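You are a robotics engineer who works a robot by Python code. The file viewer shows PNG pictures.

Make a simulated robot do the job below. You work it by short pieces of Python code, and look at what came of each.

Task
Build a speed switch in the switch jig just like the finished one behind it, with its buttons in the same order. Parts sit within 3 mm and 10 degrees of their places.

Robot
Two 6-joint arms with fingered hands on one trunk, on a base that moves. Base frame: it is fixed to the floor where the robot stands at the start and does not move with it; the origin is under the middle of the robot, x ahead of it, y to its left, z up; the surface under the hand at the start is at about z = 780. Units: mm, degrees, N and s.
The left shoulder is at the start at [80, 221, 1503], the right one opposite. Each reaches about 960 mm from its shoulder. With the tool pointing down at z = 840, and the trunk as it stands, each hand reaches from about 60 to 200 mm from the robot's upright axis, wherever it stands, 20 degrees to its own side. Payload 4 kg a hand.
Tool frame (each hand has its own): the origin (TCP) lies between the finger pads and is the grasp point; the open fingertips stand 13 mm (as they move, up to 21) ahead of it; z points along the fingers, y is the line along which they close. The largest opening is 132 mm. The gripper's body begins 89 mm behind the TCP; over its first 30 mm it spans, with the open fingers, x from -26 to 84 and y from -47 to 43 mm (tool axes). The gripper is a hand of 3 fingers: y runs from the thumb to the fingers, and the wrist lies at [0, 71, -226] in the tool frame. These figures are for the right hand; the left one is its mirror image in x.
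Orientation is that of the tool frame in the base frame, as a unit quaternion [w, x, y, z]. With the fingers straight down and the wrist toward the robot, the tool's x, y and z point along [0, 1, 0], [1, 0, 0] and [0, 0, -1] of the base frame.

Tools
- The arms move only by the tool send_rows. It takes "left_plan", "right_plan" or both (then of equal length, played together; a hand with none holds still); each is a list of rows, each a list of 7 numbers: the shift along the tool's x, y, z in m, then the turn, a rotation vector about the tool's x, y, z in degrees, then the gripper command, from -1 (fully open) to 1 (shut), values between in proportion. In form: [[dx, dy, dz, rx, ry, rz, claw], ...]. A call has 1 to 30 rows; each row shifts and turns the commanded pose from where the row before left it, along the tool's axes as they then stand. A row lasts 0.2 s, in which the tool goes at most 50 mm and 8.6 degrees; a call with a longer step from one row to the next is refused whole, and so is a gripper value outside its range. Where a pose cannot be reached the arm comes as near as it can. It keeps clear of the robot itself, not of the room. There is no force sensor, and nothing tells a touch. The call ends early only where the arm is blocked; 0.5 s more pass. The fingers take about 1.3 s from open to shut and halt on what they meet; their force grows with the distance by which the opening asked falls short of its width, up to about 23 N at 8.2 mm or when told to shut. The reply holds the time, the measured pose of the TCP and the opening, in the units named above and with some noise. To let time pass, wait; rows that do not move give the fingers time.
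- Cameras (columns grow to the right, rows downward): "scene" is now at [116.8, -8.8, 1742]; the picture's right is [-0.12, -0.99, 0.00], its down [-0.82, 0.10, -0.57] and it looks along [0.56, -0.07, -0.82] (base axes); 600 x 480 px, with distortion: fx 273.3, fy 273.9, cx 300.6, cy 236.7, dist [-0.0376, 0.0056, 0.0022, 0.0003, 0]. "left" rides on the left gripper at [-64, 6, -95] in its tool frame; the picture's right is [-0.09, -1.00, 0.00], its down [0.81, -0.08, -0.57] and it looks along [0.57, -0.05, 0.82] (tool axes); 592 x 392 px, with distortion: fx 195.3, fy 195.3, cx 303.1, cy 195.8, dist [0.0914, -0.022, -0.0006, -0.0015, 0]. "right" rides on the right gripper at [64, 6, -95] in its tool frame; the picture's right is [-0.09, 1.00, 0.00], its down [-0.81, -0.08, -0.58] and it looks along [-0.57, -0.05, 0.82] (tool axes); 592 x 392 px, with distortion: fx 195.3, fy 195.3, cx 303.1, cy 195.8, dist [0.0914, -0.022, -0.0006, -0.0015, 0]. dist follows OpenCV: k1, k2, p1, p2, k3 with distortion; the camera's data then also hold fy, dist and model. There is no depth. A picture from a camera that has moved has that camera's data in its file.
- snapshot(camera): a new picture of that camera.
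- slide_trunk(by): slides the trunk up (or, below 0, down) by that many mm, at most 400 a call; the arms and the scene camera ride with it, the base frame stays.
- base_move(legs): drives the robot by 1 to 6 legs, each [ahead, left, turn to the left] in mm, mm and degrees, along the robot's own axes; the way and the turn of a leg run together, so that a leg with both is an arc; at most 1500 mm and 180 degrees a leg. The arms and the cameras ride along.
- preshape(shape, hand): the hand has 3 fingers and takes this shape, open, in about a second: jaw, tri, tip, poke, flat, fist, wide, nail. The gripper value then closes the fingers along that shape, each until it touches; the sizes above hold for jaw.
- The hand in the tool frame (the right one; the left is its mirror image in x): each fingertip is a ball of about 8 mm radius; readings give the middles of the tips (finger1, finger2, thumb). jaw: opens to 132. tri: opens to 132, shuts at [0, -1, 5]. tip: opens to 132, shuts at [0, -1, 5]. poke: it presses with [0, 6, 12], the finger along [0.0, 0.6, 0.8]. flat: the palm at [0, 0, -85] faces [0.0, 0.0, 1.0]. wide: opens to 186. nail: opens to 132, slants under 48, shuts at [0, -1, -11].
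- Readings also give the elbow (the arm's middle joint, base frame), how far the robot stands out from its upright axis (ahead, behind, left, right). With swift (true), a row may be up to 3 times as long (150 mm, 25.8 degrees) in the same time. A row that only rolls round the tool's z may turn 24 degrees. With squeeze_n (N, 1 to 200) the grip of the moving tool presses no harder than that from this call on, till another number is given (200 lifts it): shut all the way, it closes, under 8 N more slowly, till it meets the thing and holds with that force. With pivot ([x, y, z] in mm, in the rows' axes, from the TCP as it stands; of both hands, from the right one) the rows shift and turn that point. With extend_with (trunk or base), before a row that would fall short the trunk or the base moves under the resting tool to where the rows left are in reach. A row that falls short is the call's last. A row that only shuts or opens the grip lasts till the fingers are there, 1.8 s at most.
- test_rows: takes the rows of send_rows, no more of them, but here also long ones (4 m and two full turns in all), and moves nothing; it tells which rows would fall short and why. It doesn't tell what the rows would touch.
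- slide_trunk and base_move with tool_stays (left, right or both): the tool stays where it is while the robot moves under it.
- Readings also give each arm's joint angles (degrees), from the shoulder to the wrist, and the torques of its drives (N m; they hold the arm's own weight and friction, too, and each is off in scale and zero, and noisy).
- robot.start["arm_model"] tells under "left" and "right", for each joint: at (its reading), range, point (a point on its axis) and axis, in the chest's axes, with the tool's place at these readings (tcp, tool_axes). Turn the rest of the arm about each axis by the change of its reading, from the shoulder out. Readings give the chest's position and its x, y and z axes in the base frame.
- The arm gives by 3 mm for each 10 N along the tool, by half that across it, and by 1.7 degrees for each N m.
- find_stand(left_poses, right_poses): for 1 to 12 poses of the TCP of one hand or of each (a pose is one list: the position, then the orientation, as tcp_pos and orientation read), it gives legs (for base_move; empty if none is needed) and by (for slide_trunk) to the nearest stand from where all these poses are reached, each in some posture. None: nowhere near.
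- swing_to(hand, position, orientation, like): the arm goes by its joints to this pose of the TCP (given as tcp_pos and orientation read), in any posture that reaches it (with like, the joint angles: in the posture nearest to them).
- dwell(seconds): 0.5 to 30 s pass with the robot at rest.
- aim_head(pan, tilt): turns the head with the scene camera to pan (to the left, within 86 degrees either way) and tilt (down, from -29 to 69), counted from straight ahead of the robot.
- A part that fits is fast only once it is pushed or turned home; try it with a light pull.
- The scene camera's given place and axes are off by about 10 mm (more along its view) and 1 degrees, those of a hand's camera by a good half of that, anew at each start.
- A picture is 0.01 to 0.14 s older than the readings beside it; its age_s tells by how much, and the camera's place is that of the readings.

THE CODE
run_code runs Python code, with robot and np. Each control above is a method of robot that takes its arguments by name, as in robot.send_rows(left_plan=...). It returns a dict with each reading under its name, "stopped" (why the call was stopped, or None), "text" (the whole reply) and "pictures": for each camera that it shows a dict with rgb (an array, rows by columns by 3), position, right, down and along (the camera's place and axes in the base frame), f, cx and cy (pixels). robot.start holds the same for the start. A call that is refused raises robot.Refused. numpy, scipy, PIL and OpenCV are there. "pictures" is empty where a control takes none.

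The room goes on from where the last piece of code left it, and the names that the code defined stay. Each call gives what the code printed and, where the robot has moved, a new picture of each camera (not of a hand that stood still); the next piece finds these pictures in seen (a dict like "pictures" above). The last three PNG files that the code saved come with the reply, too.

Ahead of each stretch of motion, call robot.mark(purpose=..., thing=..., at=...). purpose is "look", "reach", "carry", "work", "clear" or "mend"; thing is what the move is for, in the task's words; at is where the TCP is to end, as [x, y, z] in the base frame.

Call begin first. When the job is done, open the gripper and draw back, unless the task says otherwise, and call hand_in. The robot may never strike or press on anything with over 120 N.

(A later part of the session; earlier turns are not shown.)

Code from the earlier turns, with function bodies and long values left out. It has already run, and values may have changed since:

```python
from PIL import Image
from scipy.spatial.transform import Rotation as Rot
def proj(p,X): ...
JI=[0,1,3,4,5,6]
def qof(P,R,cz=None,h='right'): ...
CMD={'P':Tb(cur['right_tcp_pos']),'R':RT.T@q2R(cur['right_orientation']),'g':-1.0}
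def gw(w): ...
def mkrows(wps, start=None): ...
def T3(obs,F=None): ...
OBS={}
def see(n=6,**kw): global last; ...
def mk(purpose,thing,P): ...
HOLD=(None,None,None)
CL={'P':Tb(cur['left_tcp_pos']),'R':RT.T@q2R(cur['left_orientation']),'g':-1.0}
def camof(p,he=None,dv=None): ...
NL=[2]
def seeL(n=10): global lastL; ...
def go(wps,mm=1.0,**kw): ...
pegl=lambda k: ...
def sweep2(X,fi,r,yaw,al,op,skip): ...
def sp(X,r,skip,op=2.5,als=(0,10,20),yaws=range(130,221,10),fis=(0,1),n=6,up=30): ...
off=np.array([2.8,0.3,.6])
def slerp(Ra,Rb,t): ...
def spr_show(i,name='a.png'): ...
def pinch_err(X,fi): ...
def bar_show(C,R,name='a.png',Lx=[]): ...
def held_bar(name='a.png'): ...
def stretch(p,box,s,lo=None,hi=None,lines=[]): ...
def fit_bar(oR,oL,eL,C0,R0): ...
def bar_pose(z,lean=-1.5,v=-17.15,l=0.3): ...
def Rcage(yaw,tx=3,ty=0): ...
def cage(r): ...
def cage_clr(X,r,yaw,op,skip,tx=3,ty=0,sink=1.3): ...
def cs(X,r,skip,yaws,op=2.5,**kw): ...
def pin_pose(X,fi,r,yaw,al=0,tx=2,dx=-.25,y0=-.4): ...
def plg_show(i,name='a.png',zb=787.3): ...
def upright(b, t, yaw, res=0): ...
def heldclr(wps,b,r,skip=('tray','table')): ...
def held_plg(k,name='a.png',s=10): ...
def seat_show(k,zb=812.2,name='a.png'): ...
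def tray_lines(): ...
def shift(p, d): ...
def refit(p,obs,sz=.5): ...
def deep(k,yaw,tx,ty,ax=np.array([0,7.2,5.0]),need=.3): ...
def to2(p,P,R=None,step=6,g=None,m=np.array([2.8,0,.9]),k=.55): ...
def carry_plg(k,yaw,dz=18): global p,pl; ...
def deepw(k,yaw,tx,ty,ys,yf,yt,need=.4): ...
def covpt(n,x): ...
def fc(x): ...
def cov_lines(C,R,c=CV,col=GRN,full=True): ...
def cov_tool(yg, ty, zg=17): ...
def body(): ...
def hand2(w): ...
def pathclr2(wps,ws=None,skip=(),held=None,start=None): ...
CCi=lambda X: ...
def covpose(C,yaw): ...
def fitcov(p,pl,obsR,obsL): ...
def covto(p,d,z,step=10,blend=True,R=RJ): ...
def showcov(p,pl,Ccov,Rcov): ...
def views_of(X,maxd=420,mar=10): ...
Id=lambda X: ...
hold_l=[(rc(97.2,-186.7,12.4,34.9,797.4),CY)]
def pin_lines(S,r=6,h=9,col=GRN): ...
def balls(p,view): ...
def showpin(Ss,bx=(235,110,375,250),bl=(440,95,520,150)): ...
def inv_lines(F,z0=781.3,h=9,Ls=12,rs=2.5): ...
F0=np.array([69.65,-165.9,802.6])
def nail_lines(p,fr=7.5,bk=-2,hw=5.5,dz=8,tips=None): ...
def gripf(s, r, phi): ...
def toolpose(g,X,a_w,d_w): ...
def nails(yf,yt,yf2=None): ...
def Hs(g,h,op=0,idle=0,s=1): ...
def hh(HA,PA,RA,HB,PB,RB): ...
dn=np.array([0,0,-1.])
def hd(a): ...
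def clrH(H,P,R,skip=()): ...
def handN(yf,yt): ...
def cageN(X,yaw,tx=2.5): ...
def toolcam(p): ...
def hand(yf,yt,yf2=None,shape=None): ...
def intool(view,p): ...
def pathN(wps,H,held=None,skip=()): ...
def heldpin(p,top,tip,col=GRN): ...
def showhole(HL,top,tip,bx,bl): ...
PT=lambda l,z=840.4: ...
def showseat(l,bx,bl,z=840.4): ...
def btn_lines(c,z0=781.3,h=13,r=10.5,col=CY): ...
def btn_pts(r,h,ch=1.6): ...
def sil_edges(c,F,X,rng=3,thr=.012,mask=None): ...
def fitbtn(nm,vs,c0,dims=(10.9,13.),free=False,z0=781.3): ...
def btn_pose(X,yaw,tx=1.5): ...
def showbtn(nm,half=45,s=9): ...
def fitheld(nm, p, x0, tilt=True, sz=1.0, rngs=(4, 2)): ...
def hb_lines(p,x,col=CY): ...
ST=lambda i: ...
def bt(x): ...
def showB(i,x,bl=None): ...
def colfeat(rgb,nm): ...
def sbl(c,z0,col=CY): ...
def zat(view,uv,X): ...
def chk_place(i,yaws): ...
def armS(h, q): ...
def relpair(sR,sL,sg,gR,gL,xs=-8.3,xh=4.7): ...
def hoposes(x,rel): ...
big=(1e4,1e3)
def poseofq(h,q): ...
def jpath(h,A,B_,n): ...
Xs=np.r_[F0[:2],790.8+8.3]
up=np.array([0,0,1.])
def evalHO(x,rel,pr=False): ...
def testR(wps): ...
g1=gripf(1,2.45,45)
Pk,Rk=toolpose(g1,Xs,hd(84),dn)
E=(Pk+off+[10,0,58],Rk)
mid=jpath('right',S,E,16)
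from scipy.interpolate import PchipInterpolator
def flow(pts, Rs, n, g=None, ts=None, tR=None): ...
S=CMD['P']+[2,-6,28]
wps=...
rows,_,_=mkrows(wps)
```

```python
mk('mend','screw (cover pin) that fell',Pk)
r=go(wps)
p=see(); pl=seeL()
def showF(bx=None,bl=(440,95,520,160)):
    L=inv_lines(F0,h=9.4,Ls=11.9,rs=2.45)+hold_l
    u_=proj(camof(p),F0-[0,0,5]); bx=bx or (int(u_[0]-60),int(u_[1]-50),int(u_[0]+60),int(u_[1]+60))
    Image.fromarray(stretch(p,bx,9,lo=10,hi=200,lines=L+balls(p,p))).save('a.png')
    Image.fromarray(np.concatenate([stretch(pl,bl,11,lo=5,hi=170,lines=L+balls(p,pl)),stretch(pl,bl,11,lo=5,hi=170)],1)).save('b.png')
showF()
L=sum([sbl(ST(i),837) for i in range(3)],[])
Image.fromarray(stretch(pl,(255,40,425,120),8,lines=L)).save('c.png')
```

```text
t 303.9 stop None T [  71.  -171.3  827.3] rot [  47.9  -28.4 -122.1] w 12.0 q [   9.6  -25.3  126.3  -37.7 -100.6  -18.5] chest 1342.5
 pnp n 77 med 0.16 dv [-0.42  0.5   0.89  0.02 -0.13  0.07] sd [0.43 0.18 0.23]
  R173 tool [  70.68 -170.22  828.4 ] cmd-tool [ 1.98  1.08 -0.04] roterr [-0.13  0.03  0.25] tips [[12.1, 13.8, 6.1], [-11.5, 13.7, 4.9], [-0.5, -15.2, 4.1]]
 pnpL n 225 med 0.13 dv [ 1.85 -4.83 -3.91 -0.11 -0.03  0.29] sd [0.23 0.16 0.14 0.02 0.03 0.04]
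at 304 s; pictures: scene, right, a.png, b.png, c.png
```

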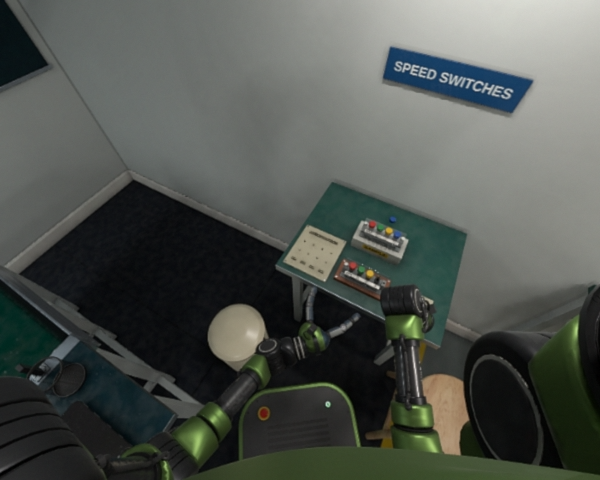

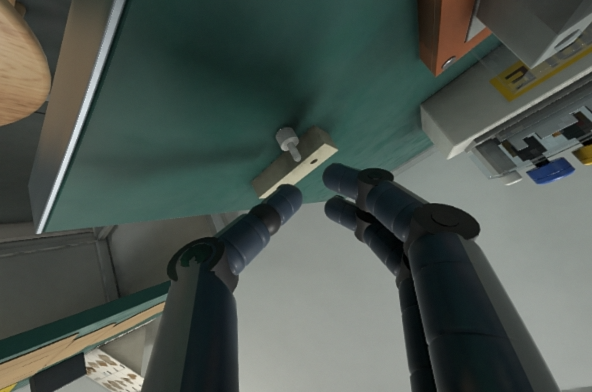

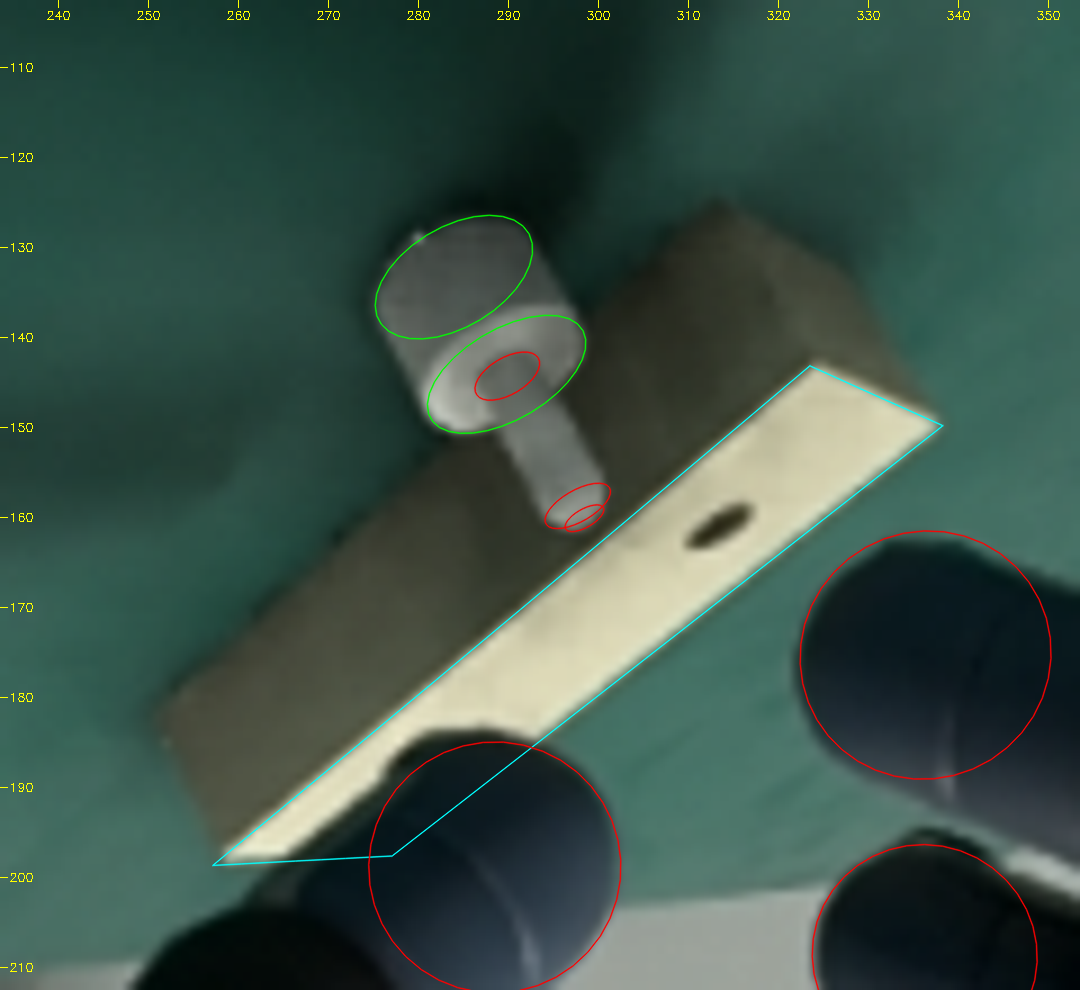

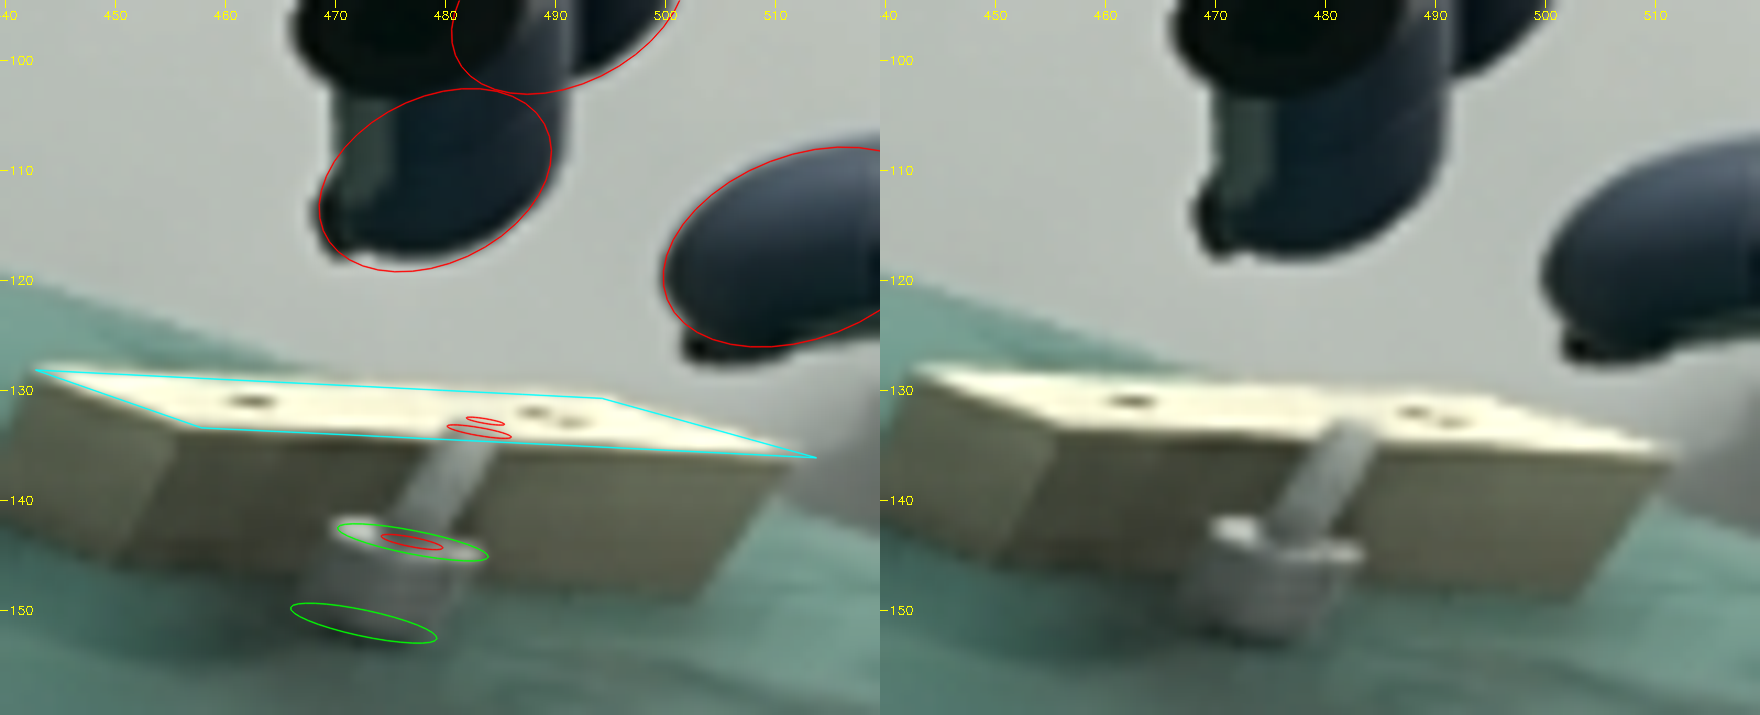

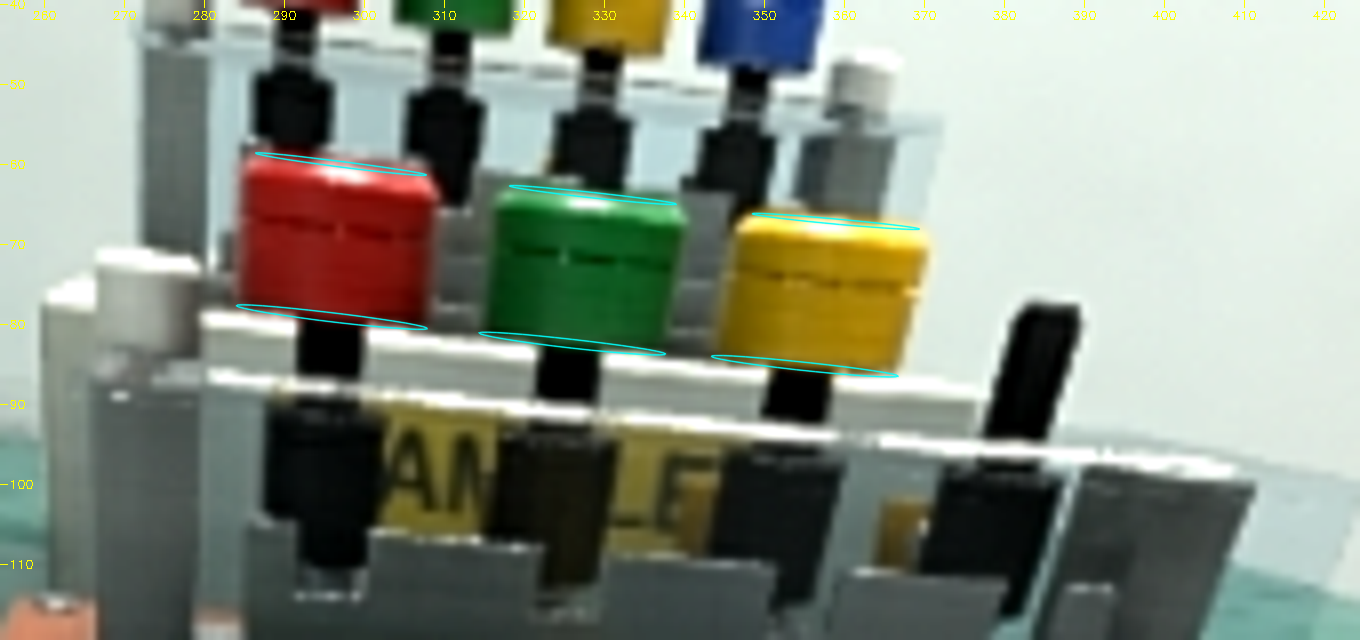

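```python
def gripf2(s,r,phi,zf=5.2,zt=3.9):
    c,a,d,yf,yt=gripf(s,r,phi); A=np.array([0,yt,zt]); F=np.array([12*s,yf,zf]); a=(F-A)/np.linalg.norm(F-A)
    d=d-a*(d@a); d/=np.linalg.norm(d); return A+(F-A)*(8.5+r)/(16.3+2*r),a,d,yf,yt
g1=gripf2(1,2.45,45); print(g1)
Xs=np.r_[F0[:2],798.8]
Pk,Rk=toolpose(g1,Xs,hd(84),dn); print(Pk,qof(Pk,Rk).round(0),clrH(Hs(g1,'right',0,4,1),Pk,Rk,('f0s',)),clrH(Hs(g1,'right',5,0,1),Pk,Rk,('f0s',)))
m_=np.array([2.2,.5,.2])
w=[to2(p,Pk+[0,0,8],Rk,8,m=m_,k=.4),to2(p,Pk,Rk,4,m=m_,k=.4)]
print(robot.test_rows(right_plan=mkrows(w)[0])['text'].split('\n')[0])
r=go(w)
p=see(); pl=seeL()
print('pinch centre - target',p['P']+p['R']@g1[0]-Xs)
showF()
```

```text
(array([ 6.2 , -0.01,  4.57]), array([0.56, 0.82, 0.06]), array([ 0.56, -0.44,  0.71]), np.float64(8.438420909981392), np.float64(-9.038420909981394))
[  69.79 -169.71  805.49] [ 11. -26.   0. 124. -35. -94. -19.] (0.9, 'f0h') (2.4, 'f0h')
every row is in reach
t 305.1 stop None T [  70.  -171.   805.6] rot [  49.5  -25.  -121.2] w 12.0 q [ 12.2 -26.9 123.9 -34.9 -94.  -18.9] chest 1342.5
 pnp n 79 med 0.09 dv [-0.7   0.98  0.73 -0.01 -0.06  0.04] sd [0.46 0.17 0.16]
  R174 tool [  68.81 -170.14  806.29] cmd-tool [ 3.04  1.28 -0.75] roterr [-0.25  0.1   0.06] tips [[12.1, 13.8, 6.1], [-11.5, 13.7, 4.9], [-0.5, -15.2, 4.1]]
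 pnpL n 228 med 0.13 dv [ 1.83 -4.85 -3.89 -0.11 -0.04  0.29] sd [0.23 0.16 0.14 0.02 0.03 0.04]
pinch centre - target [-0.97 -0.45  0.79]
at 305 s; pictures: scene, right, a.png, b.png
```

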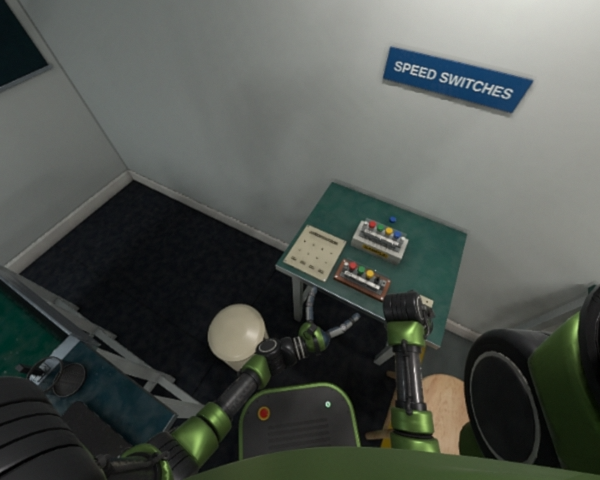

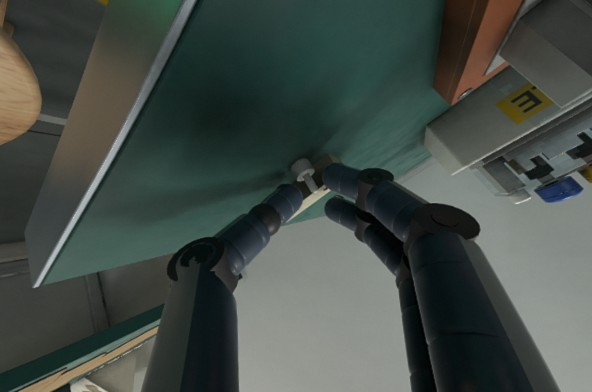

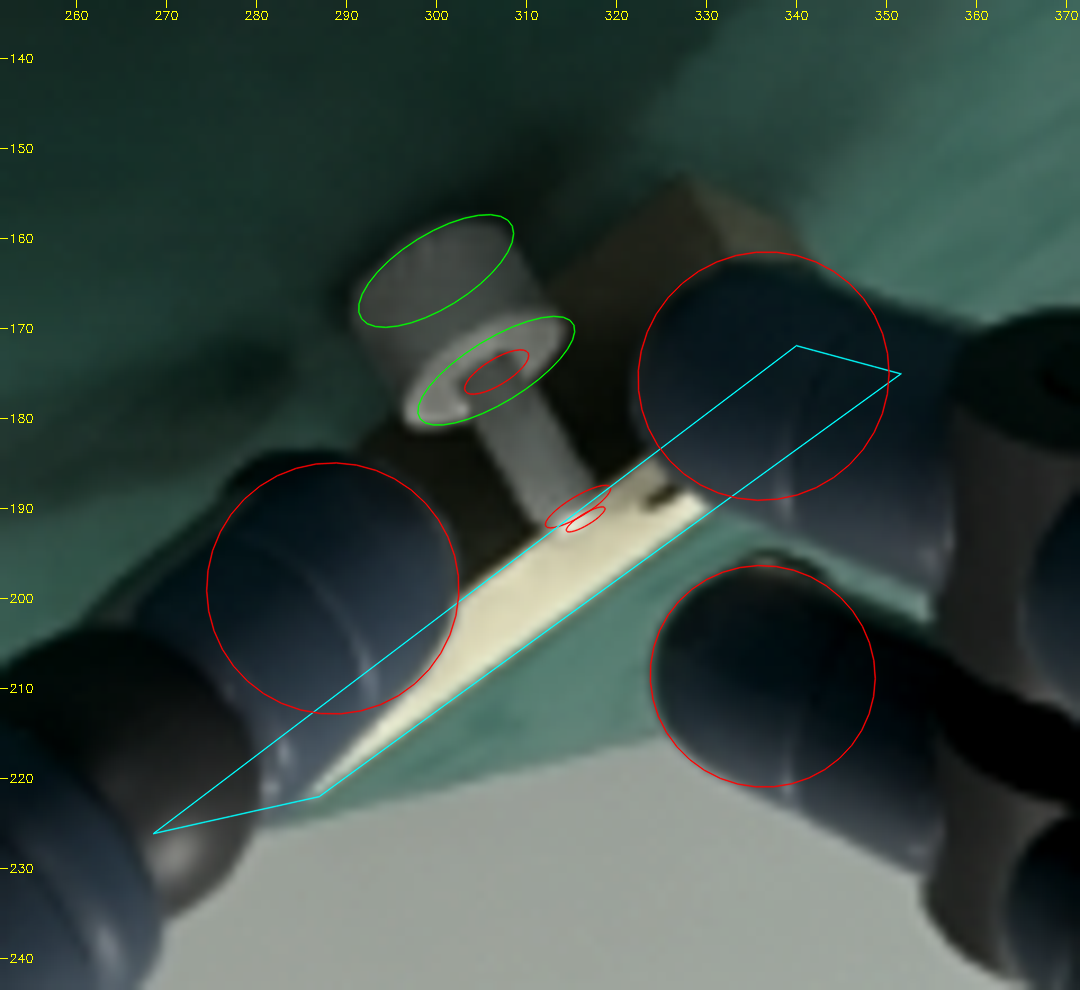

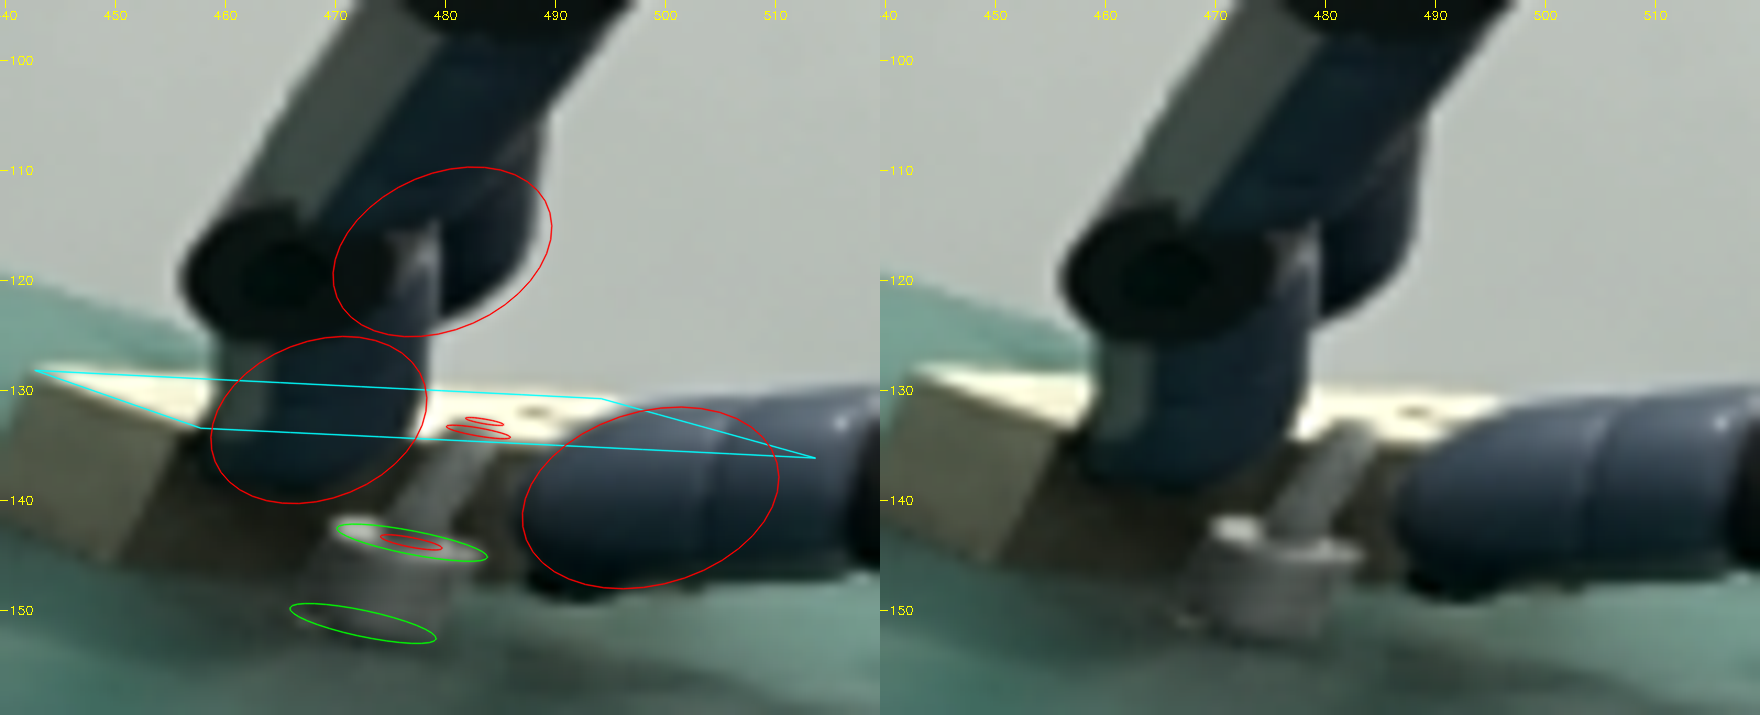

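```python
import inspect
names=['go','to','to2','see','seeL','mk','flow','jpath','testR','showF','mkrows','st','gw','gripf','gripf2','toolpose','hoposes','relpair','heldpin','pin_lines','inv_lines','look','camof','toolcam','pnpL','intool']
print(CMD, HOLD, CL)
print(Xs,Pk,Rk,g1)
p=see(8); pl=seeL(); showF()
print(p['P'],p['cmd'][0]-p['P'],p['tips'])
```

```text
{'P': array([  71.86, -168.86,  805.55]), 'R': array([[-0.54,  0.45,  0.71],
       [ 0.63,  0.78, -0.01],
       [-0.56,  0.44, -0.7 ]]), 'g': 0.8181818181818181} (None, None, None) {'P': array([-38.02,  44.27, 790.8 ]), 'R': array([[ 0.05,  0.1 ,  0.99],
       [-0.  ,  1.  , -0.1 ],
       [-1.  ,  0.  ,  0.05]]), 'g': -1.0}
[  69.65 -165.9   798.8 ] [  69.79 -169.71  805.49] [[-0.54  0.45  0.71]
 [ 0.63  0.78 -0.01]
 [-0.56  0.44 -0.71]] (array([ 6.2 , -0.01,  4.57]), array([0.56, 0.82, 0.06]), array([ 0.56, -0.44,  0.71]), np.float64(8.438420909981392), np.float64(-9.038420909981394))
 pnp n 79 med 0.09 dv [-0.71  0.98  0.72 -0.01 -0.06  0.04] sd [0.46 0.17 0.16]
  R175 tool [  68.8  -170.15  806.29] cmd-tool [ 3.05  1.29 -0.74] roterr [-0.25  0.1   0.06] tips [[12.1, 13.8, 6.1], [-11.5, 13.7, 4.9], [-0.5, -15.2, 4.1]]
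 pnpL n 229 med 0.13 dv [ 1.81 -4.86 -3.88 -0.11 -0.04  0.29] sd [0.23 0.16 0.14 0.02 0.03 0.04]
[  68.8  -170.15  806.29] [ 3.05  1.29 -0.74] [[ 12.1  13.8   6.1]
 [-11.5  13.7   4.9]
 [ -0.5 -15.2   4.1]]
at 305 s; pictures: a.png, b.png
```

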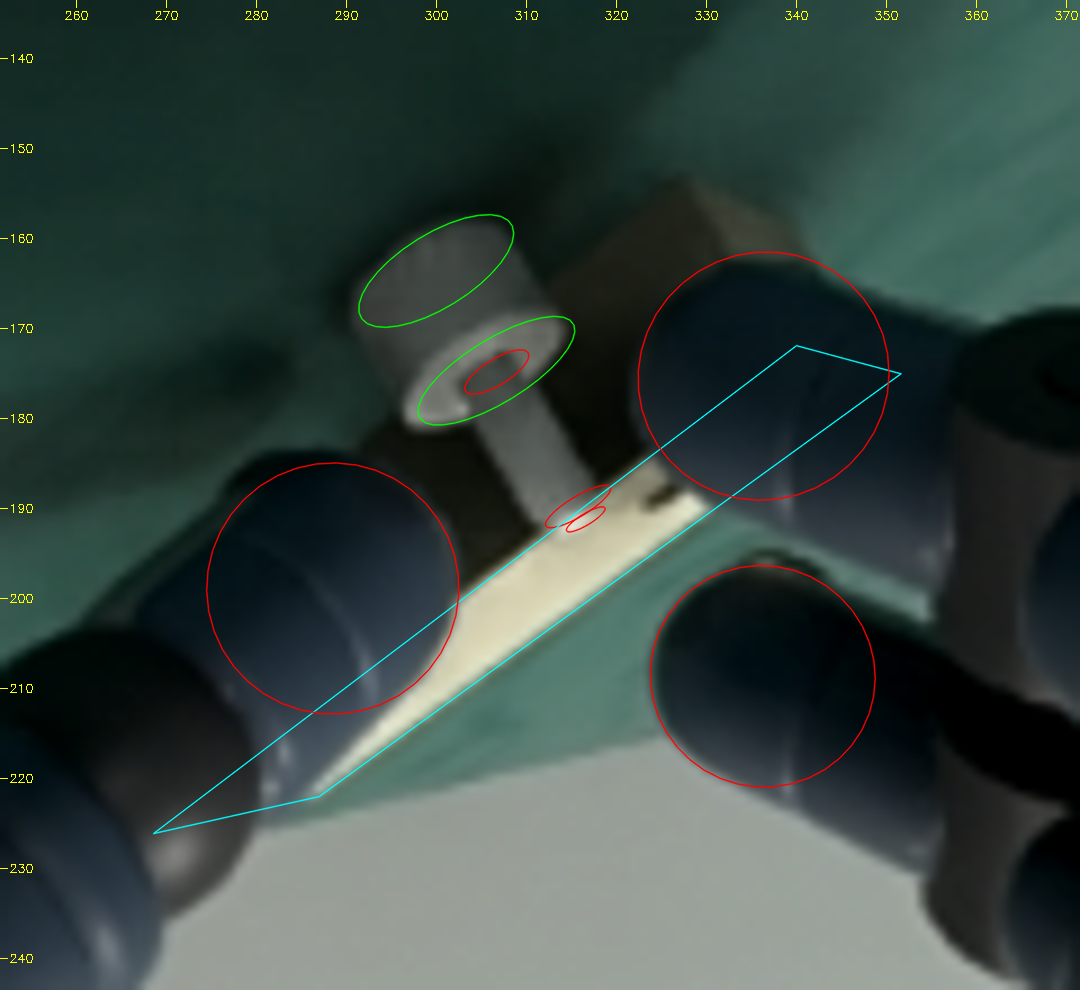

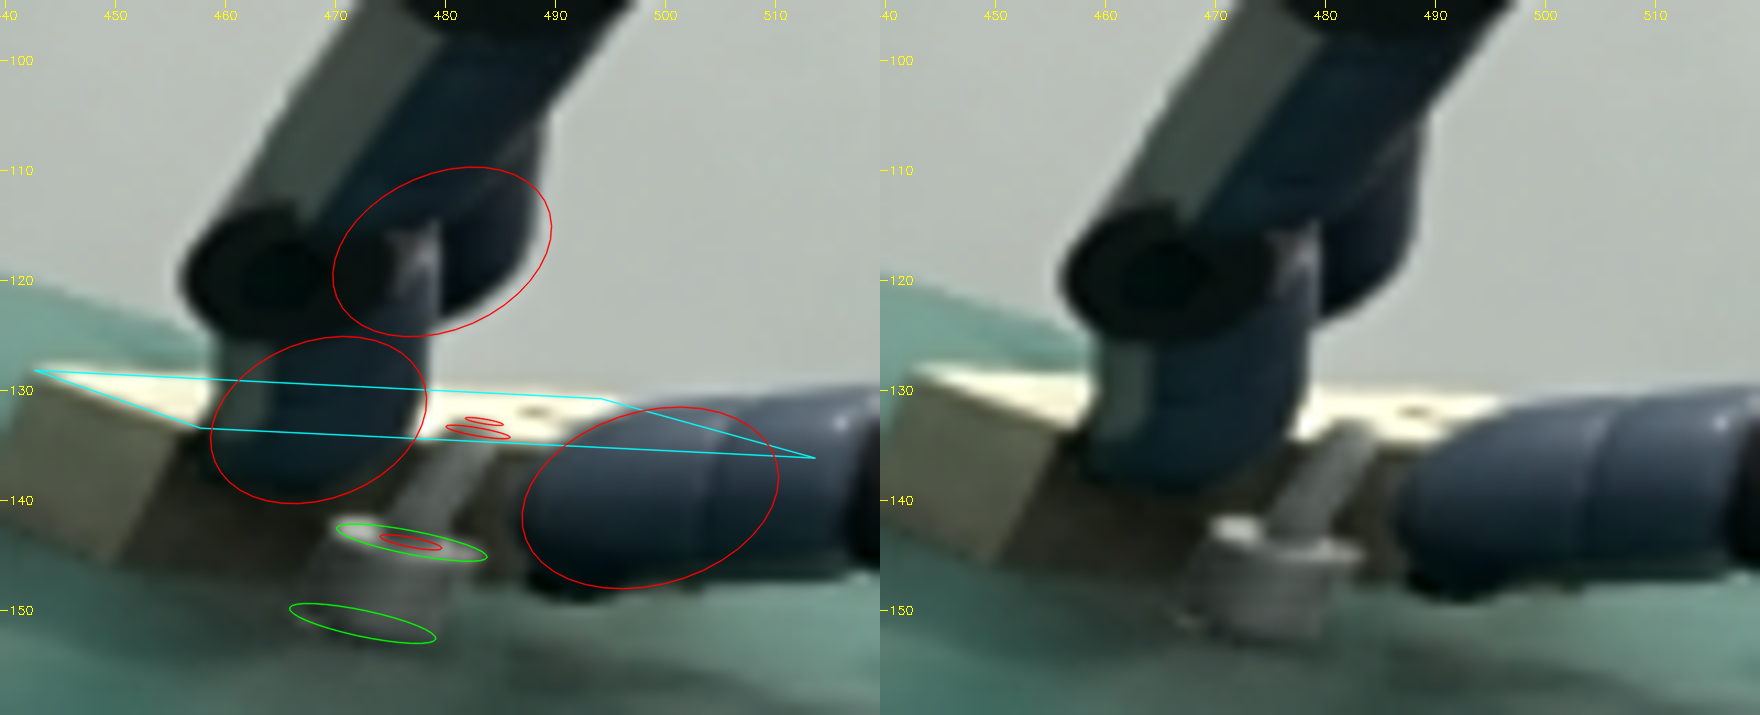

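```python
nL='L%d'%(NL[0]-1)
X,e=T3([('R175',(305.4,175.1)),(nL,(476.5,143.7))]); print(X,e)
X2,e=T3([('R175',(314.7,191.0)),(nL,(483.2,133.6))]); print(X2,e)
# fingertip balls from the right picture (tool frame)
c=p['P']+p['R']@g1[0]; print('pinch centre',c,'pin-centre',np.r_[X[:2],798.8]-c)
aw=p['R']@g1[1]; print('axis',aw, 'along',(np.r_[X[:2],798.8]-c)@aw,'across',(np.r_[X[:2],798.8]-c)@np.cross(aw,[0,0,1]))
for i in range(3): print(i,p['P']+p['R']@p['tips'][i])
```

```text
[  71.02 -167.15  790.08] 0.4
[  70.77 -167.31  801.51] 0.0
pinch centre [  68.67 -166.35  799.59] pin-centre [ 2.35 -0.8  -0.79]
axis [ 0.11  0.99 -0.  ] along -0.5359555630911363 across 2.4239664417978566
0 [  72.78 -151.92  801.2 ]
1 [  84.7  -166.75  815.21]
2 [  65.12 -182.38  797.08]
at 305 s; pictures: none, as the robot has not moved
```

```python
mk('mend','screw (cover pin) that fell',Pk)
r=go([(CMD['P']+[1.1,-.2,-.8],None,gw(9),2),(None,None,gw(6),2)])
p=see(8); pl=seeL(); showF()
c=p['P']+p['R']@g1[0]; print('pinch centre',c,c-Xs)
```

```text
t 306.3 stop None T [  70.8 -171.1  803.8] rot [  49.5  -25.  -121.2] w 6.8 q [ 12.2 -26.7 123.6 -34.9 -93.9 -18.9] chest 1342.4
 pnp n 73 med 0.11 dv [-0.71 -0.22 -0.65 -0.04 -0.04  0.01] sd [0.47 0.17 0.16]
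  R176 tool [  70.27 -169.88  805.01] cmd-tool [ 2.69  0.82 -0.26] roterr [-0.22  0.09  0.05] tips [[11.9, 8.5, 5.0], [-11.3, 10.1, 4.9], [-0.6, -11.8, 2.9]]
 pnpL n 226 med 0.12 dv [ 1.76 -4.87 -3.9  -0.11 -0.04  0.29] sd [0.23 0.16 0.14 0.02 0.03 0.04]
pinch centre [  70.13 -166.08  798.31] [ 0.48 -0.18 -0.49]
at 306 s; pictures: scene, right, a.png, b.png
```

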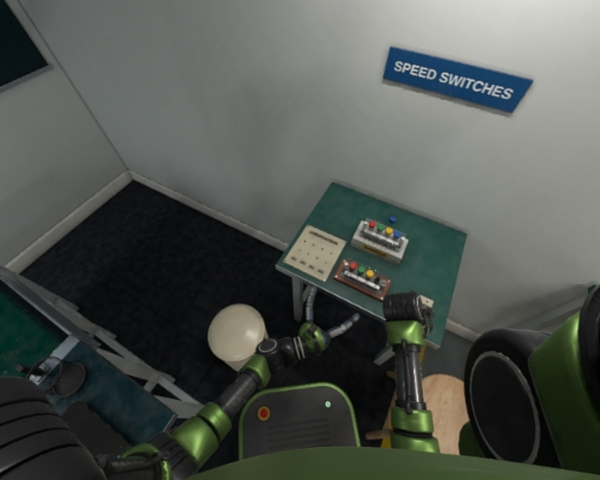

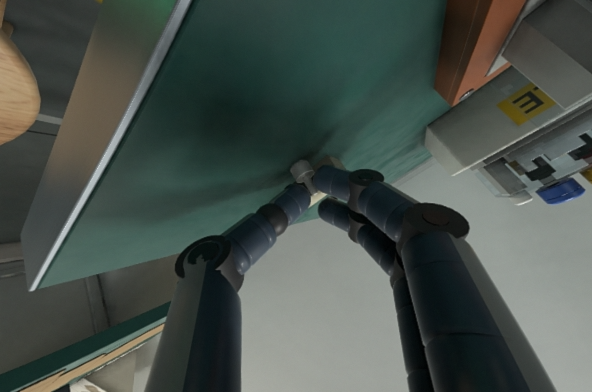

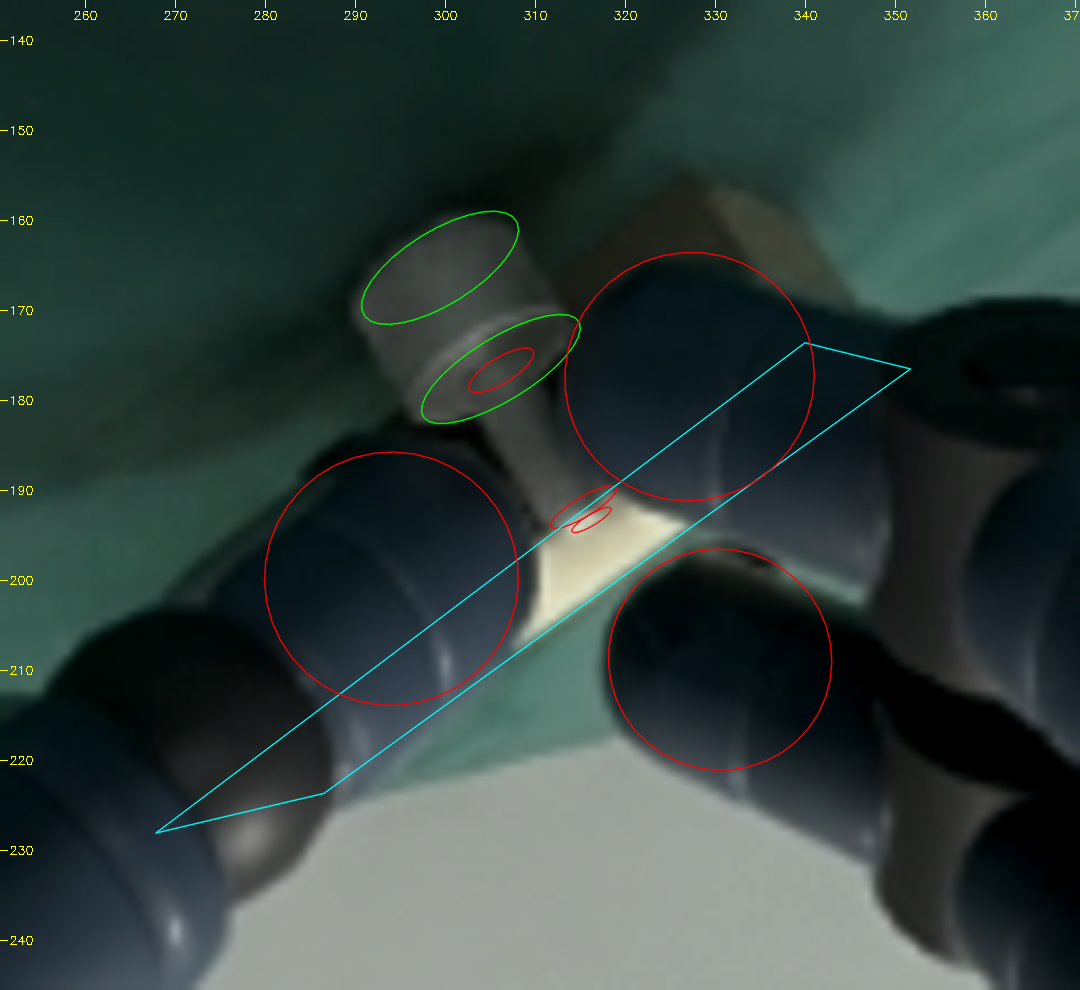

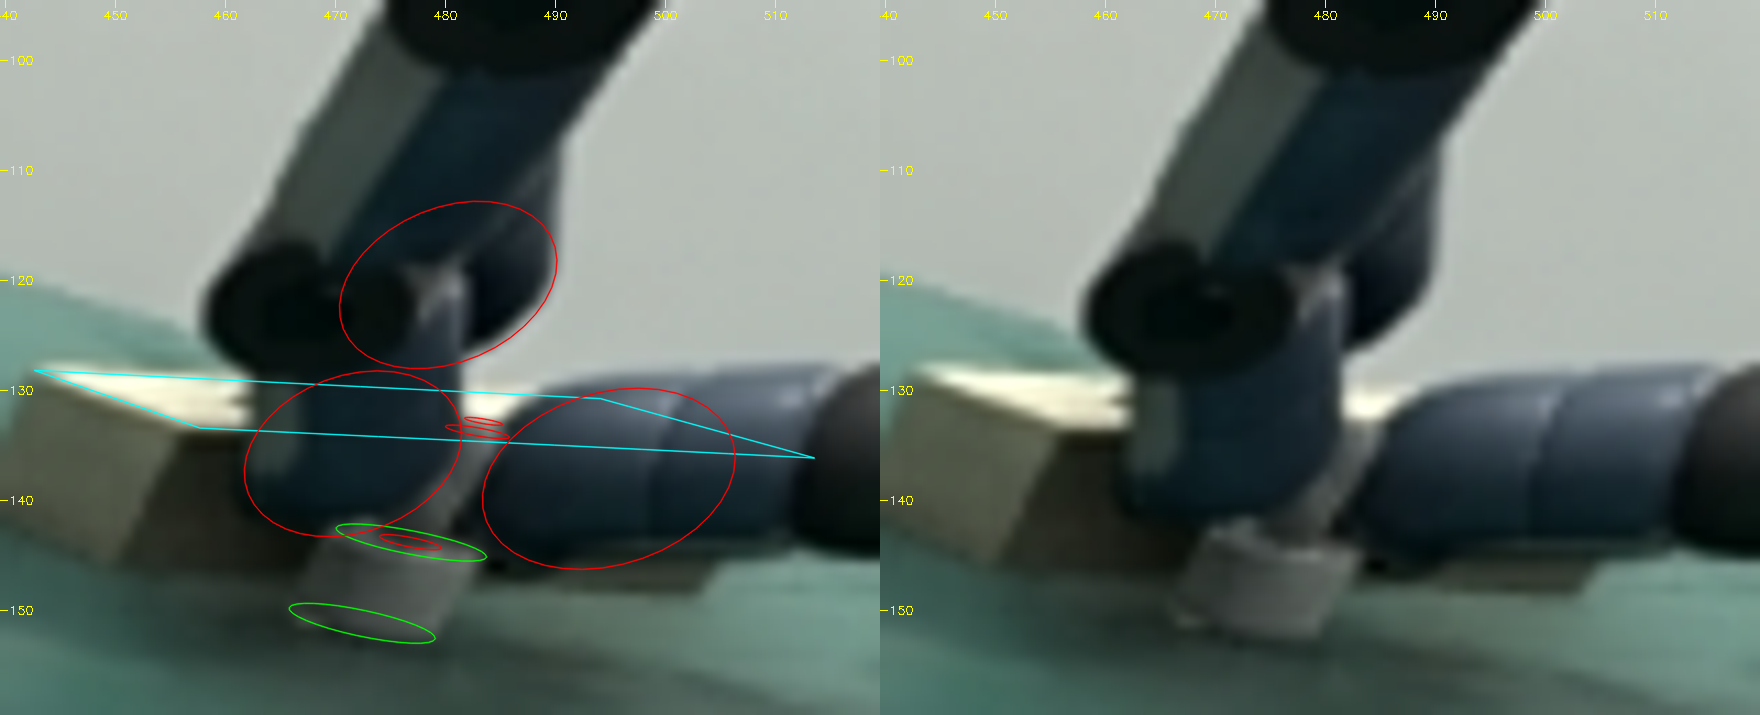

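```python
r=go([(None,None,1.0,2)],squeeze_n=4)
p=see(8); pl=seeL(); showF()
c=p['P']+p['R']@g1[0]; print('pinch centre',c,c-Xs)
```

```text
t 307.2 stop None T [  70.8 -171.   803.8] rot [  49.5  -25.  -121.2] w 0.0 q [ 12.2 -26.7 123.6 -34.9 -93.9 -18.9] chest 1342.4
 pnp n 73 med 0.11 dv [-0.63 -0.17 -0.63 -0.03 -0.05  0.01] sd [0.45 0.17 0.16]
  R177 tool [  70.26 -169.86  805.04] cmd-tool [ 2.69  0.8  -0.29] roterr [-0.21  0.08  0.05] tips [[12.3, 6.2, 4.8], [-11.7, 4.3, 4.6], [-0.7, -7.7, 4.3]]
 pnpL n 225 med 0.11 dv [ 1.74 -4.88 -3.9  -0.11 -0.05  0.29] sd [0.23 0.16 0.14 0.02 0.03 0.04]
pinch centre [  70.13 -166.07  798.34] [ 0.48 -0.17 -0.46]
at 307 s; pictures: scene, right, a.png, b.png
```

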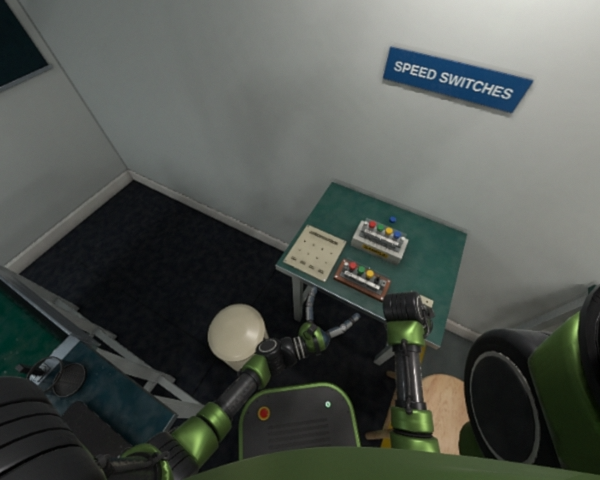

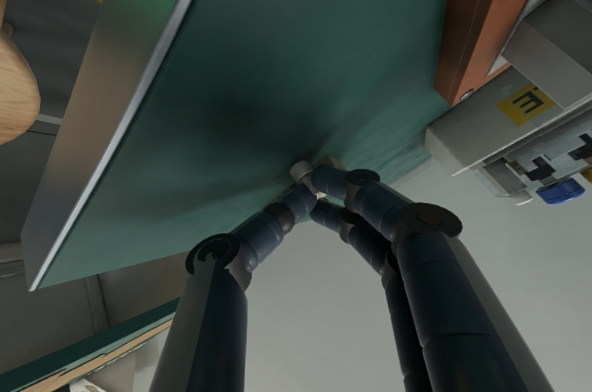

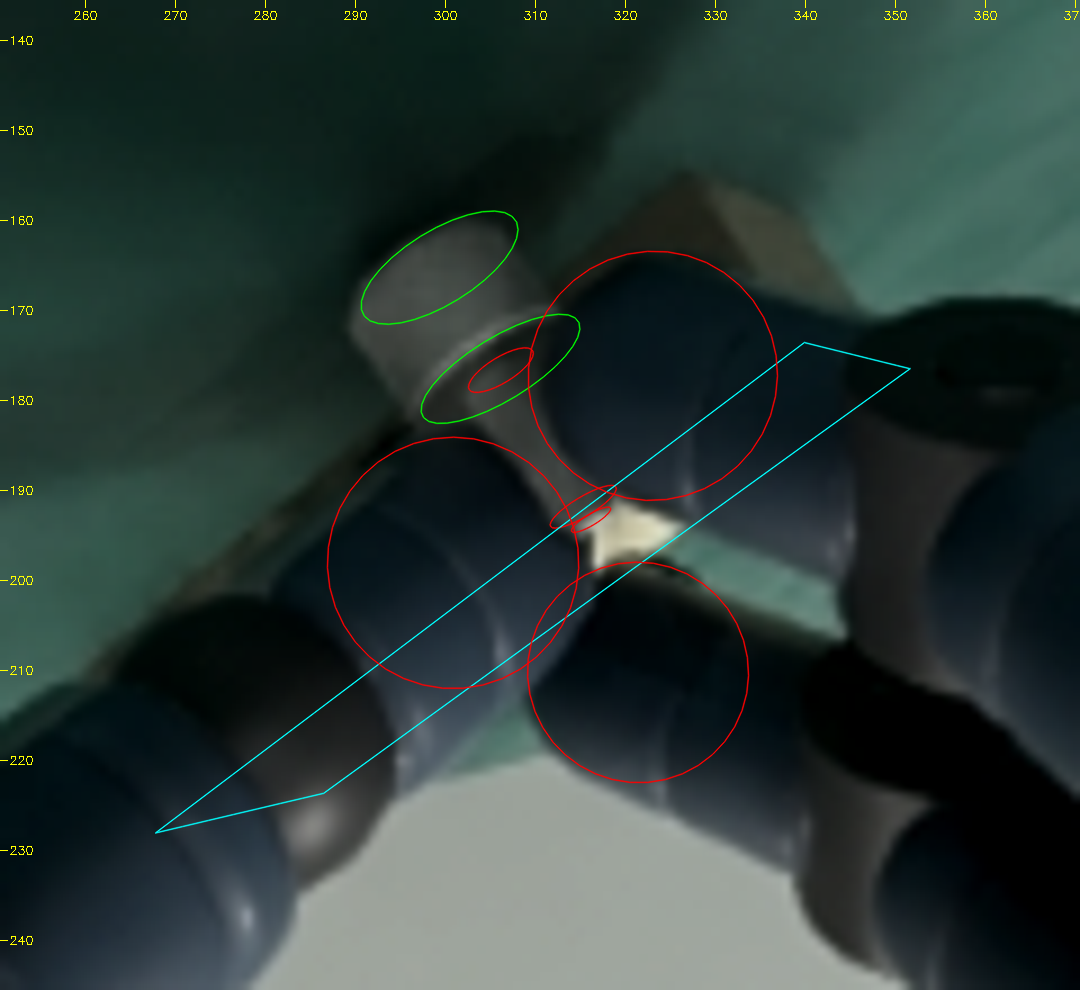

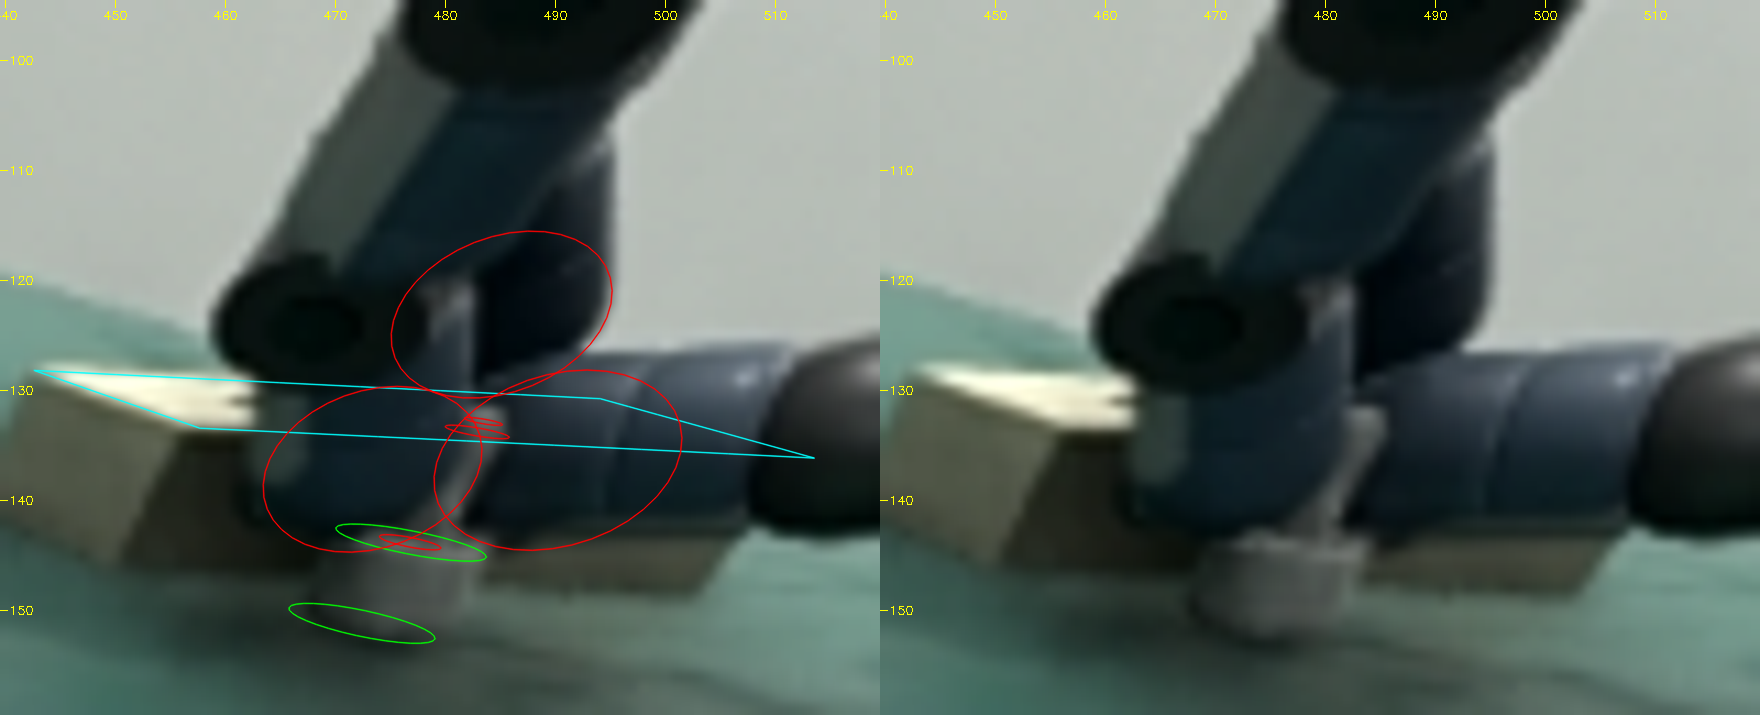

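```python
wps=[(CMD['P']+[0,0,3],None,None,1.5),(CMD['P']+[-2,2,14],None,None,4)]
print(testR([(CMD['P']+[-2,2,14],CMD['R'])]))
r=go(wps)
OBS.pop('f0h',None); OBS.pop('f0s',None)
p=see(8); pl=seeL()
cT=p['P']+p['R']@g1[0]; u_=proj(camof(p),cT); ul=proj(camof(pl),cT); print(u_,ul)
Image.fromarray(stretch(p,(275,145,345,225),13,lo=10,hi=160)).save('a.png')
Image.fromarray(stretch(pl,(int(ul[0]-35),int(ul[1]-30),int(ul[0]+35),int(ul[1]+30)),15,lo=5,hi=170)).save('b.png')
```

```text
every row is in reach
t 308.6 stop None T [  69.4 -168.8  816.9] rot [  49.5  -25.  -121.2] w 0.0 q [ 11.6 -26.8 126.  -35.1 -96.  -19.6] chest 1342.4
 pnp n 85 med 0.12 dv [-0.06  1.39 -0.15  0.02 -0.11  0.05] sd [0.49 0.16 0.17]
  R178 tool [  68.77 -167.91  817.84] cmd-tool [2.18 0.85 0.9 ] roterr [-0.21  0.07  0.01] tips [[12.3, 6.2, 4.8], [-11.7, 4.3, 4.6], [-0.7, -7.7, 4.3]]
 pnpL n 229 med 0.13 dv [ 1.74 -4.87 -3.89 -0.11 -0.04  0.29] sd [0.23 0.16 0.14 0.02 0.03 0.04]
[312.7 187.4] [487.8 124.6]
at 309 s; pictures: scene, right, a.png, b.png
```

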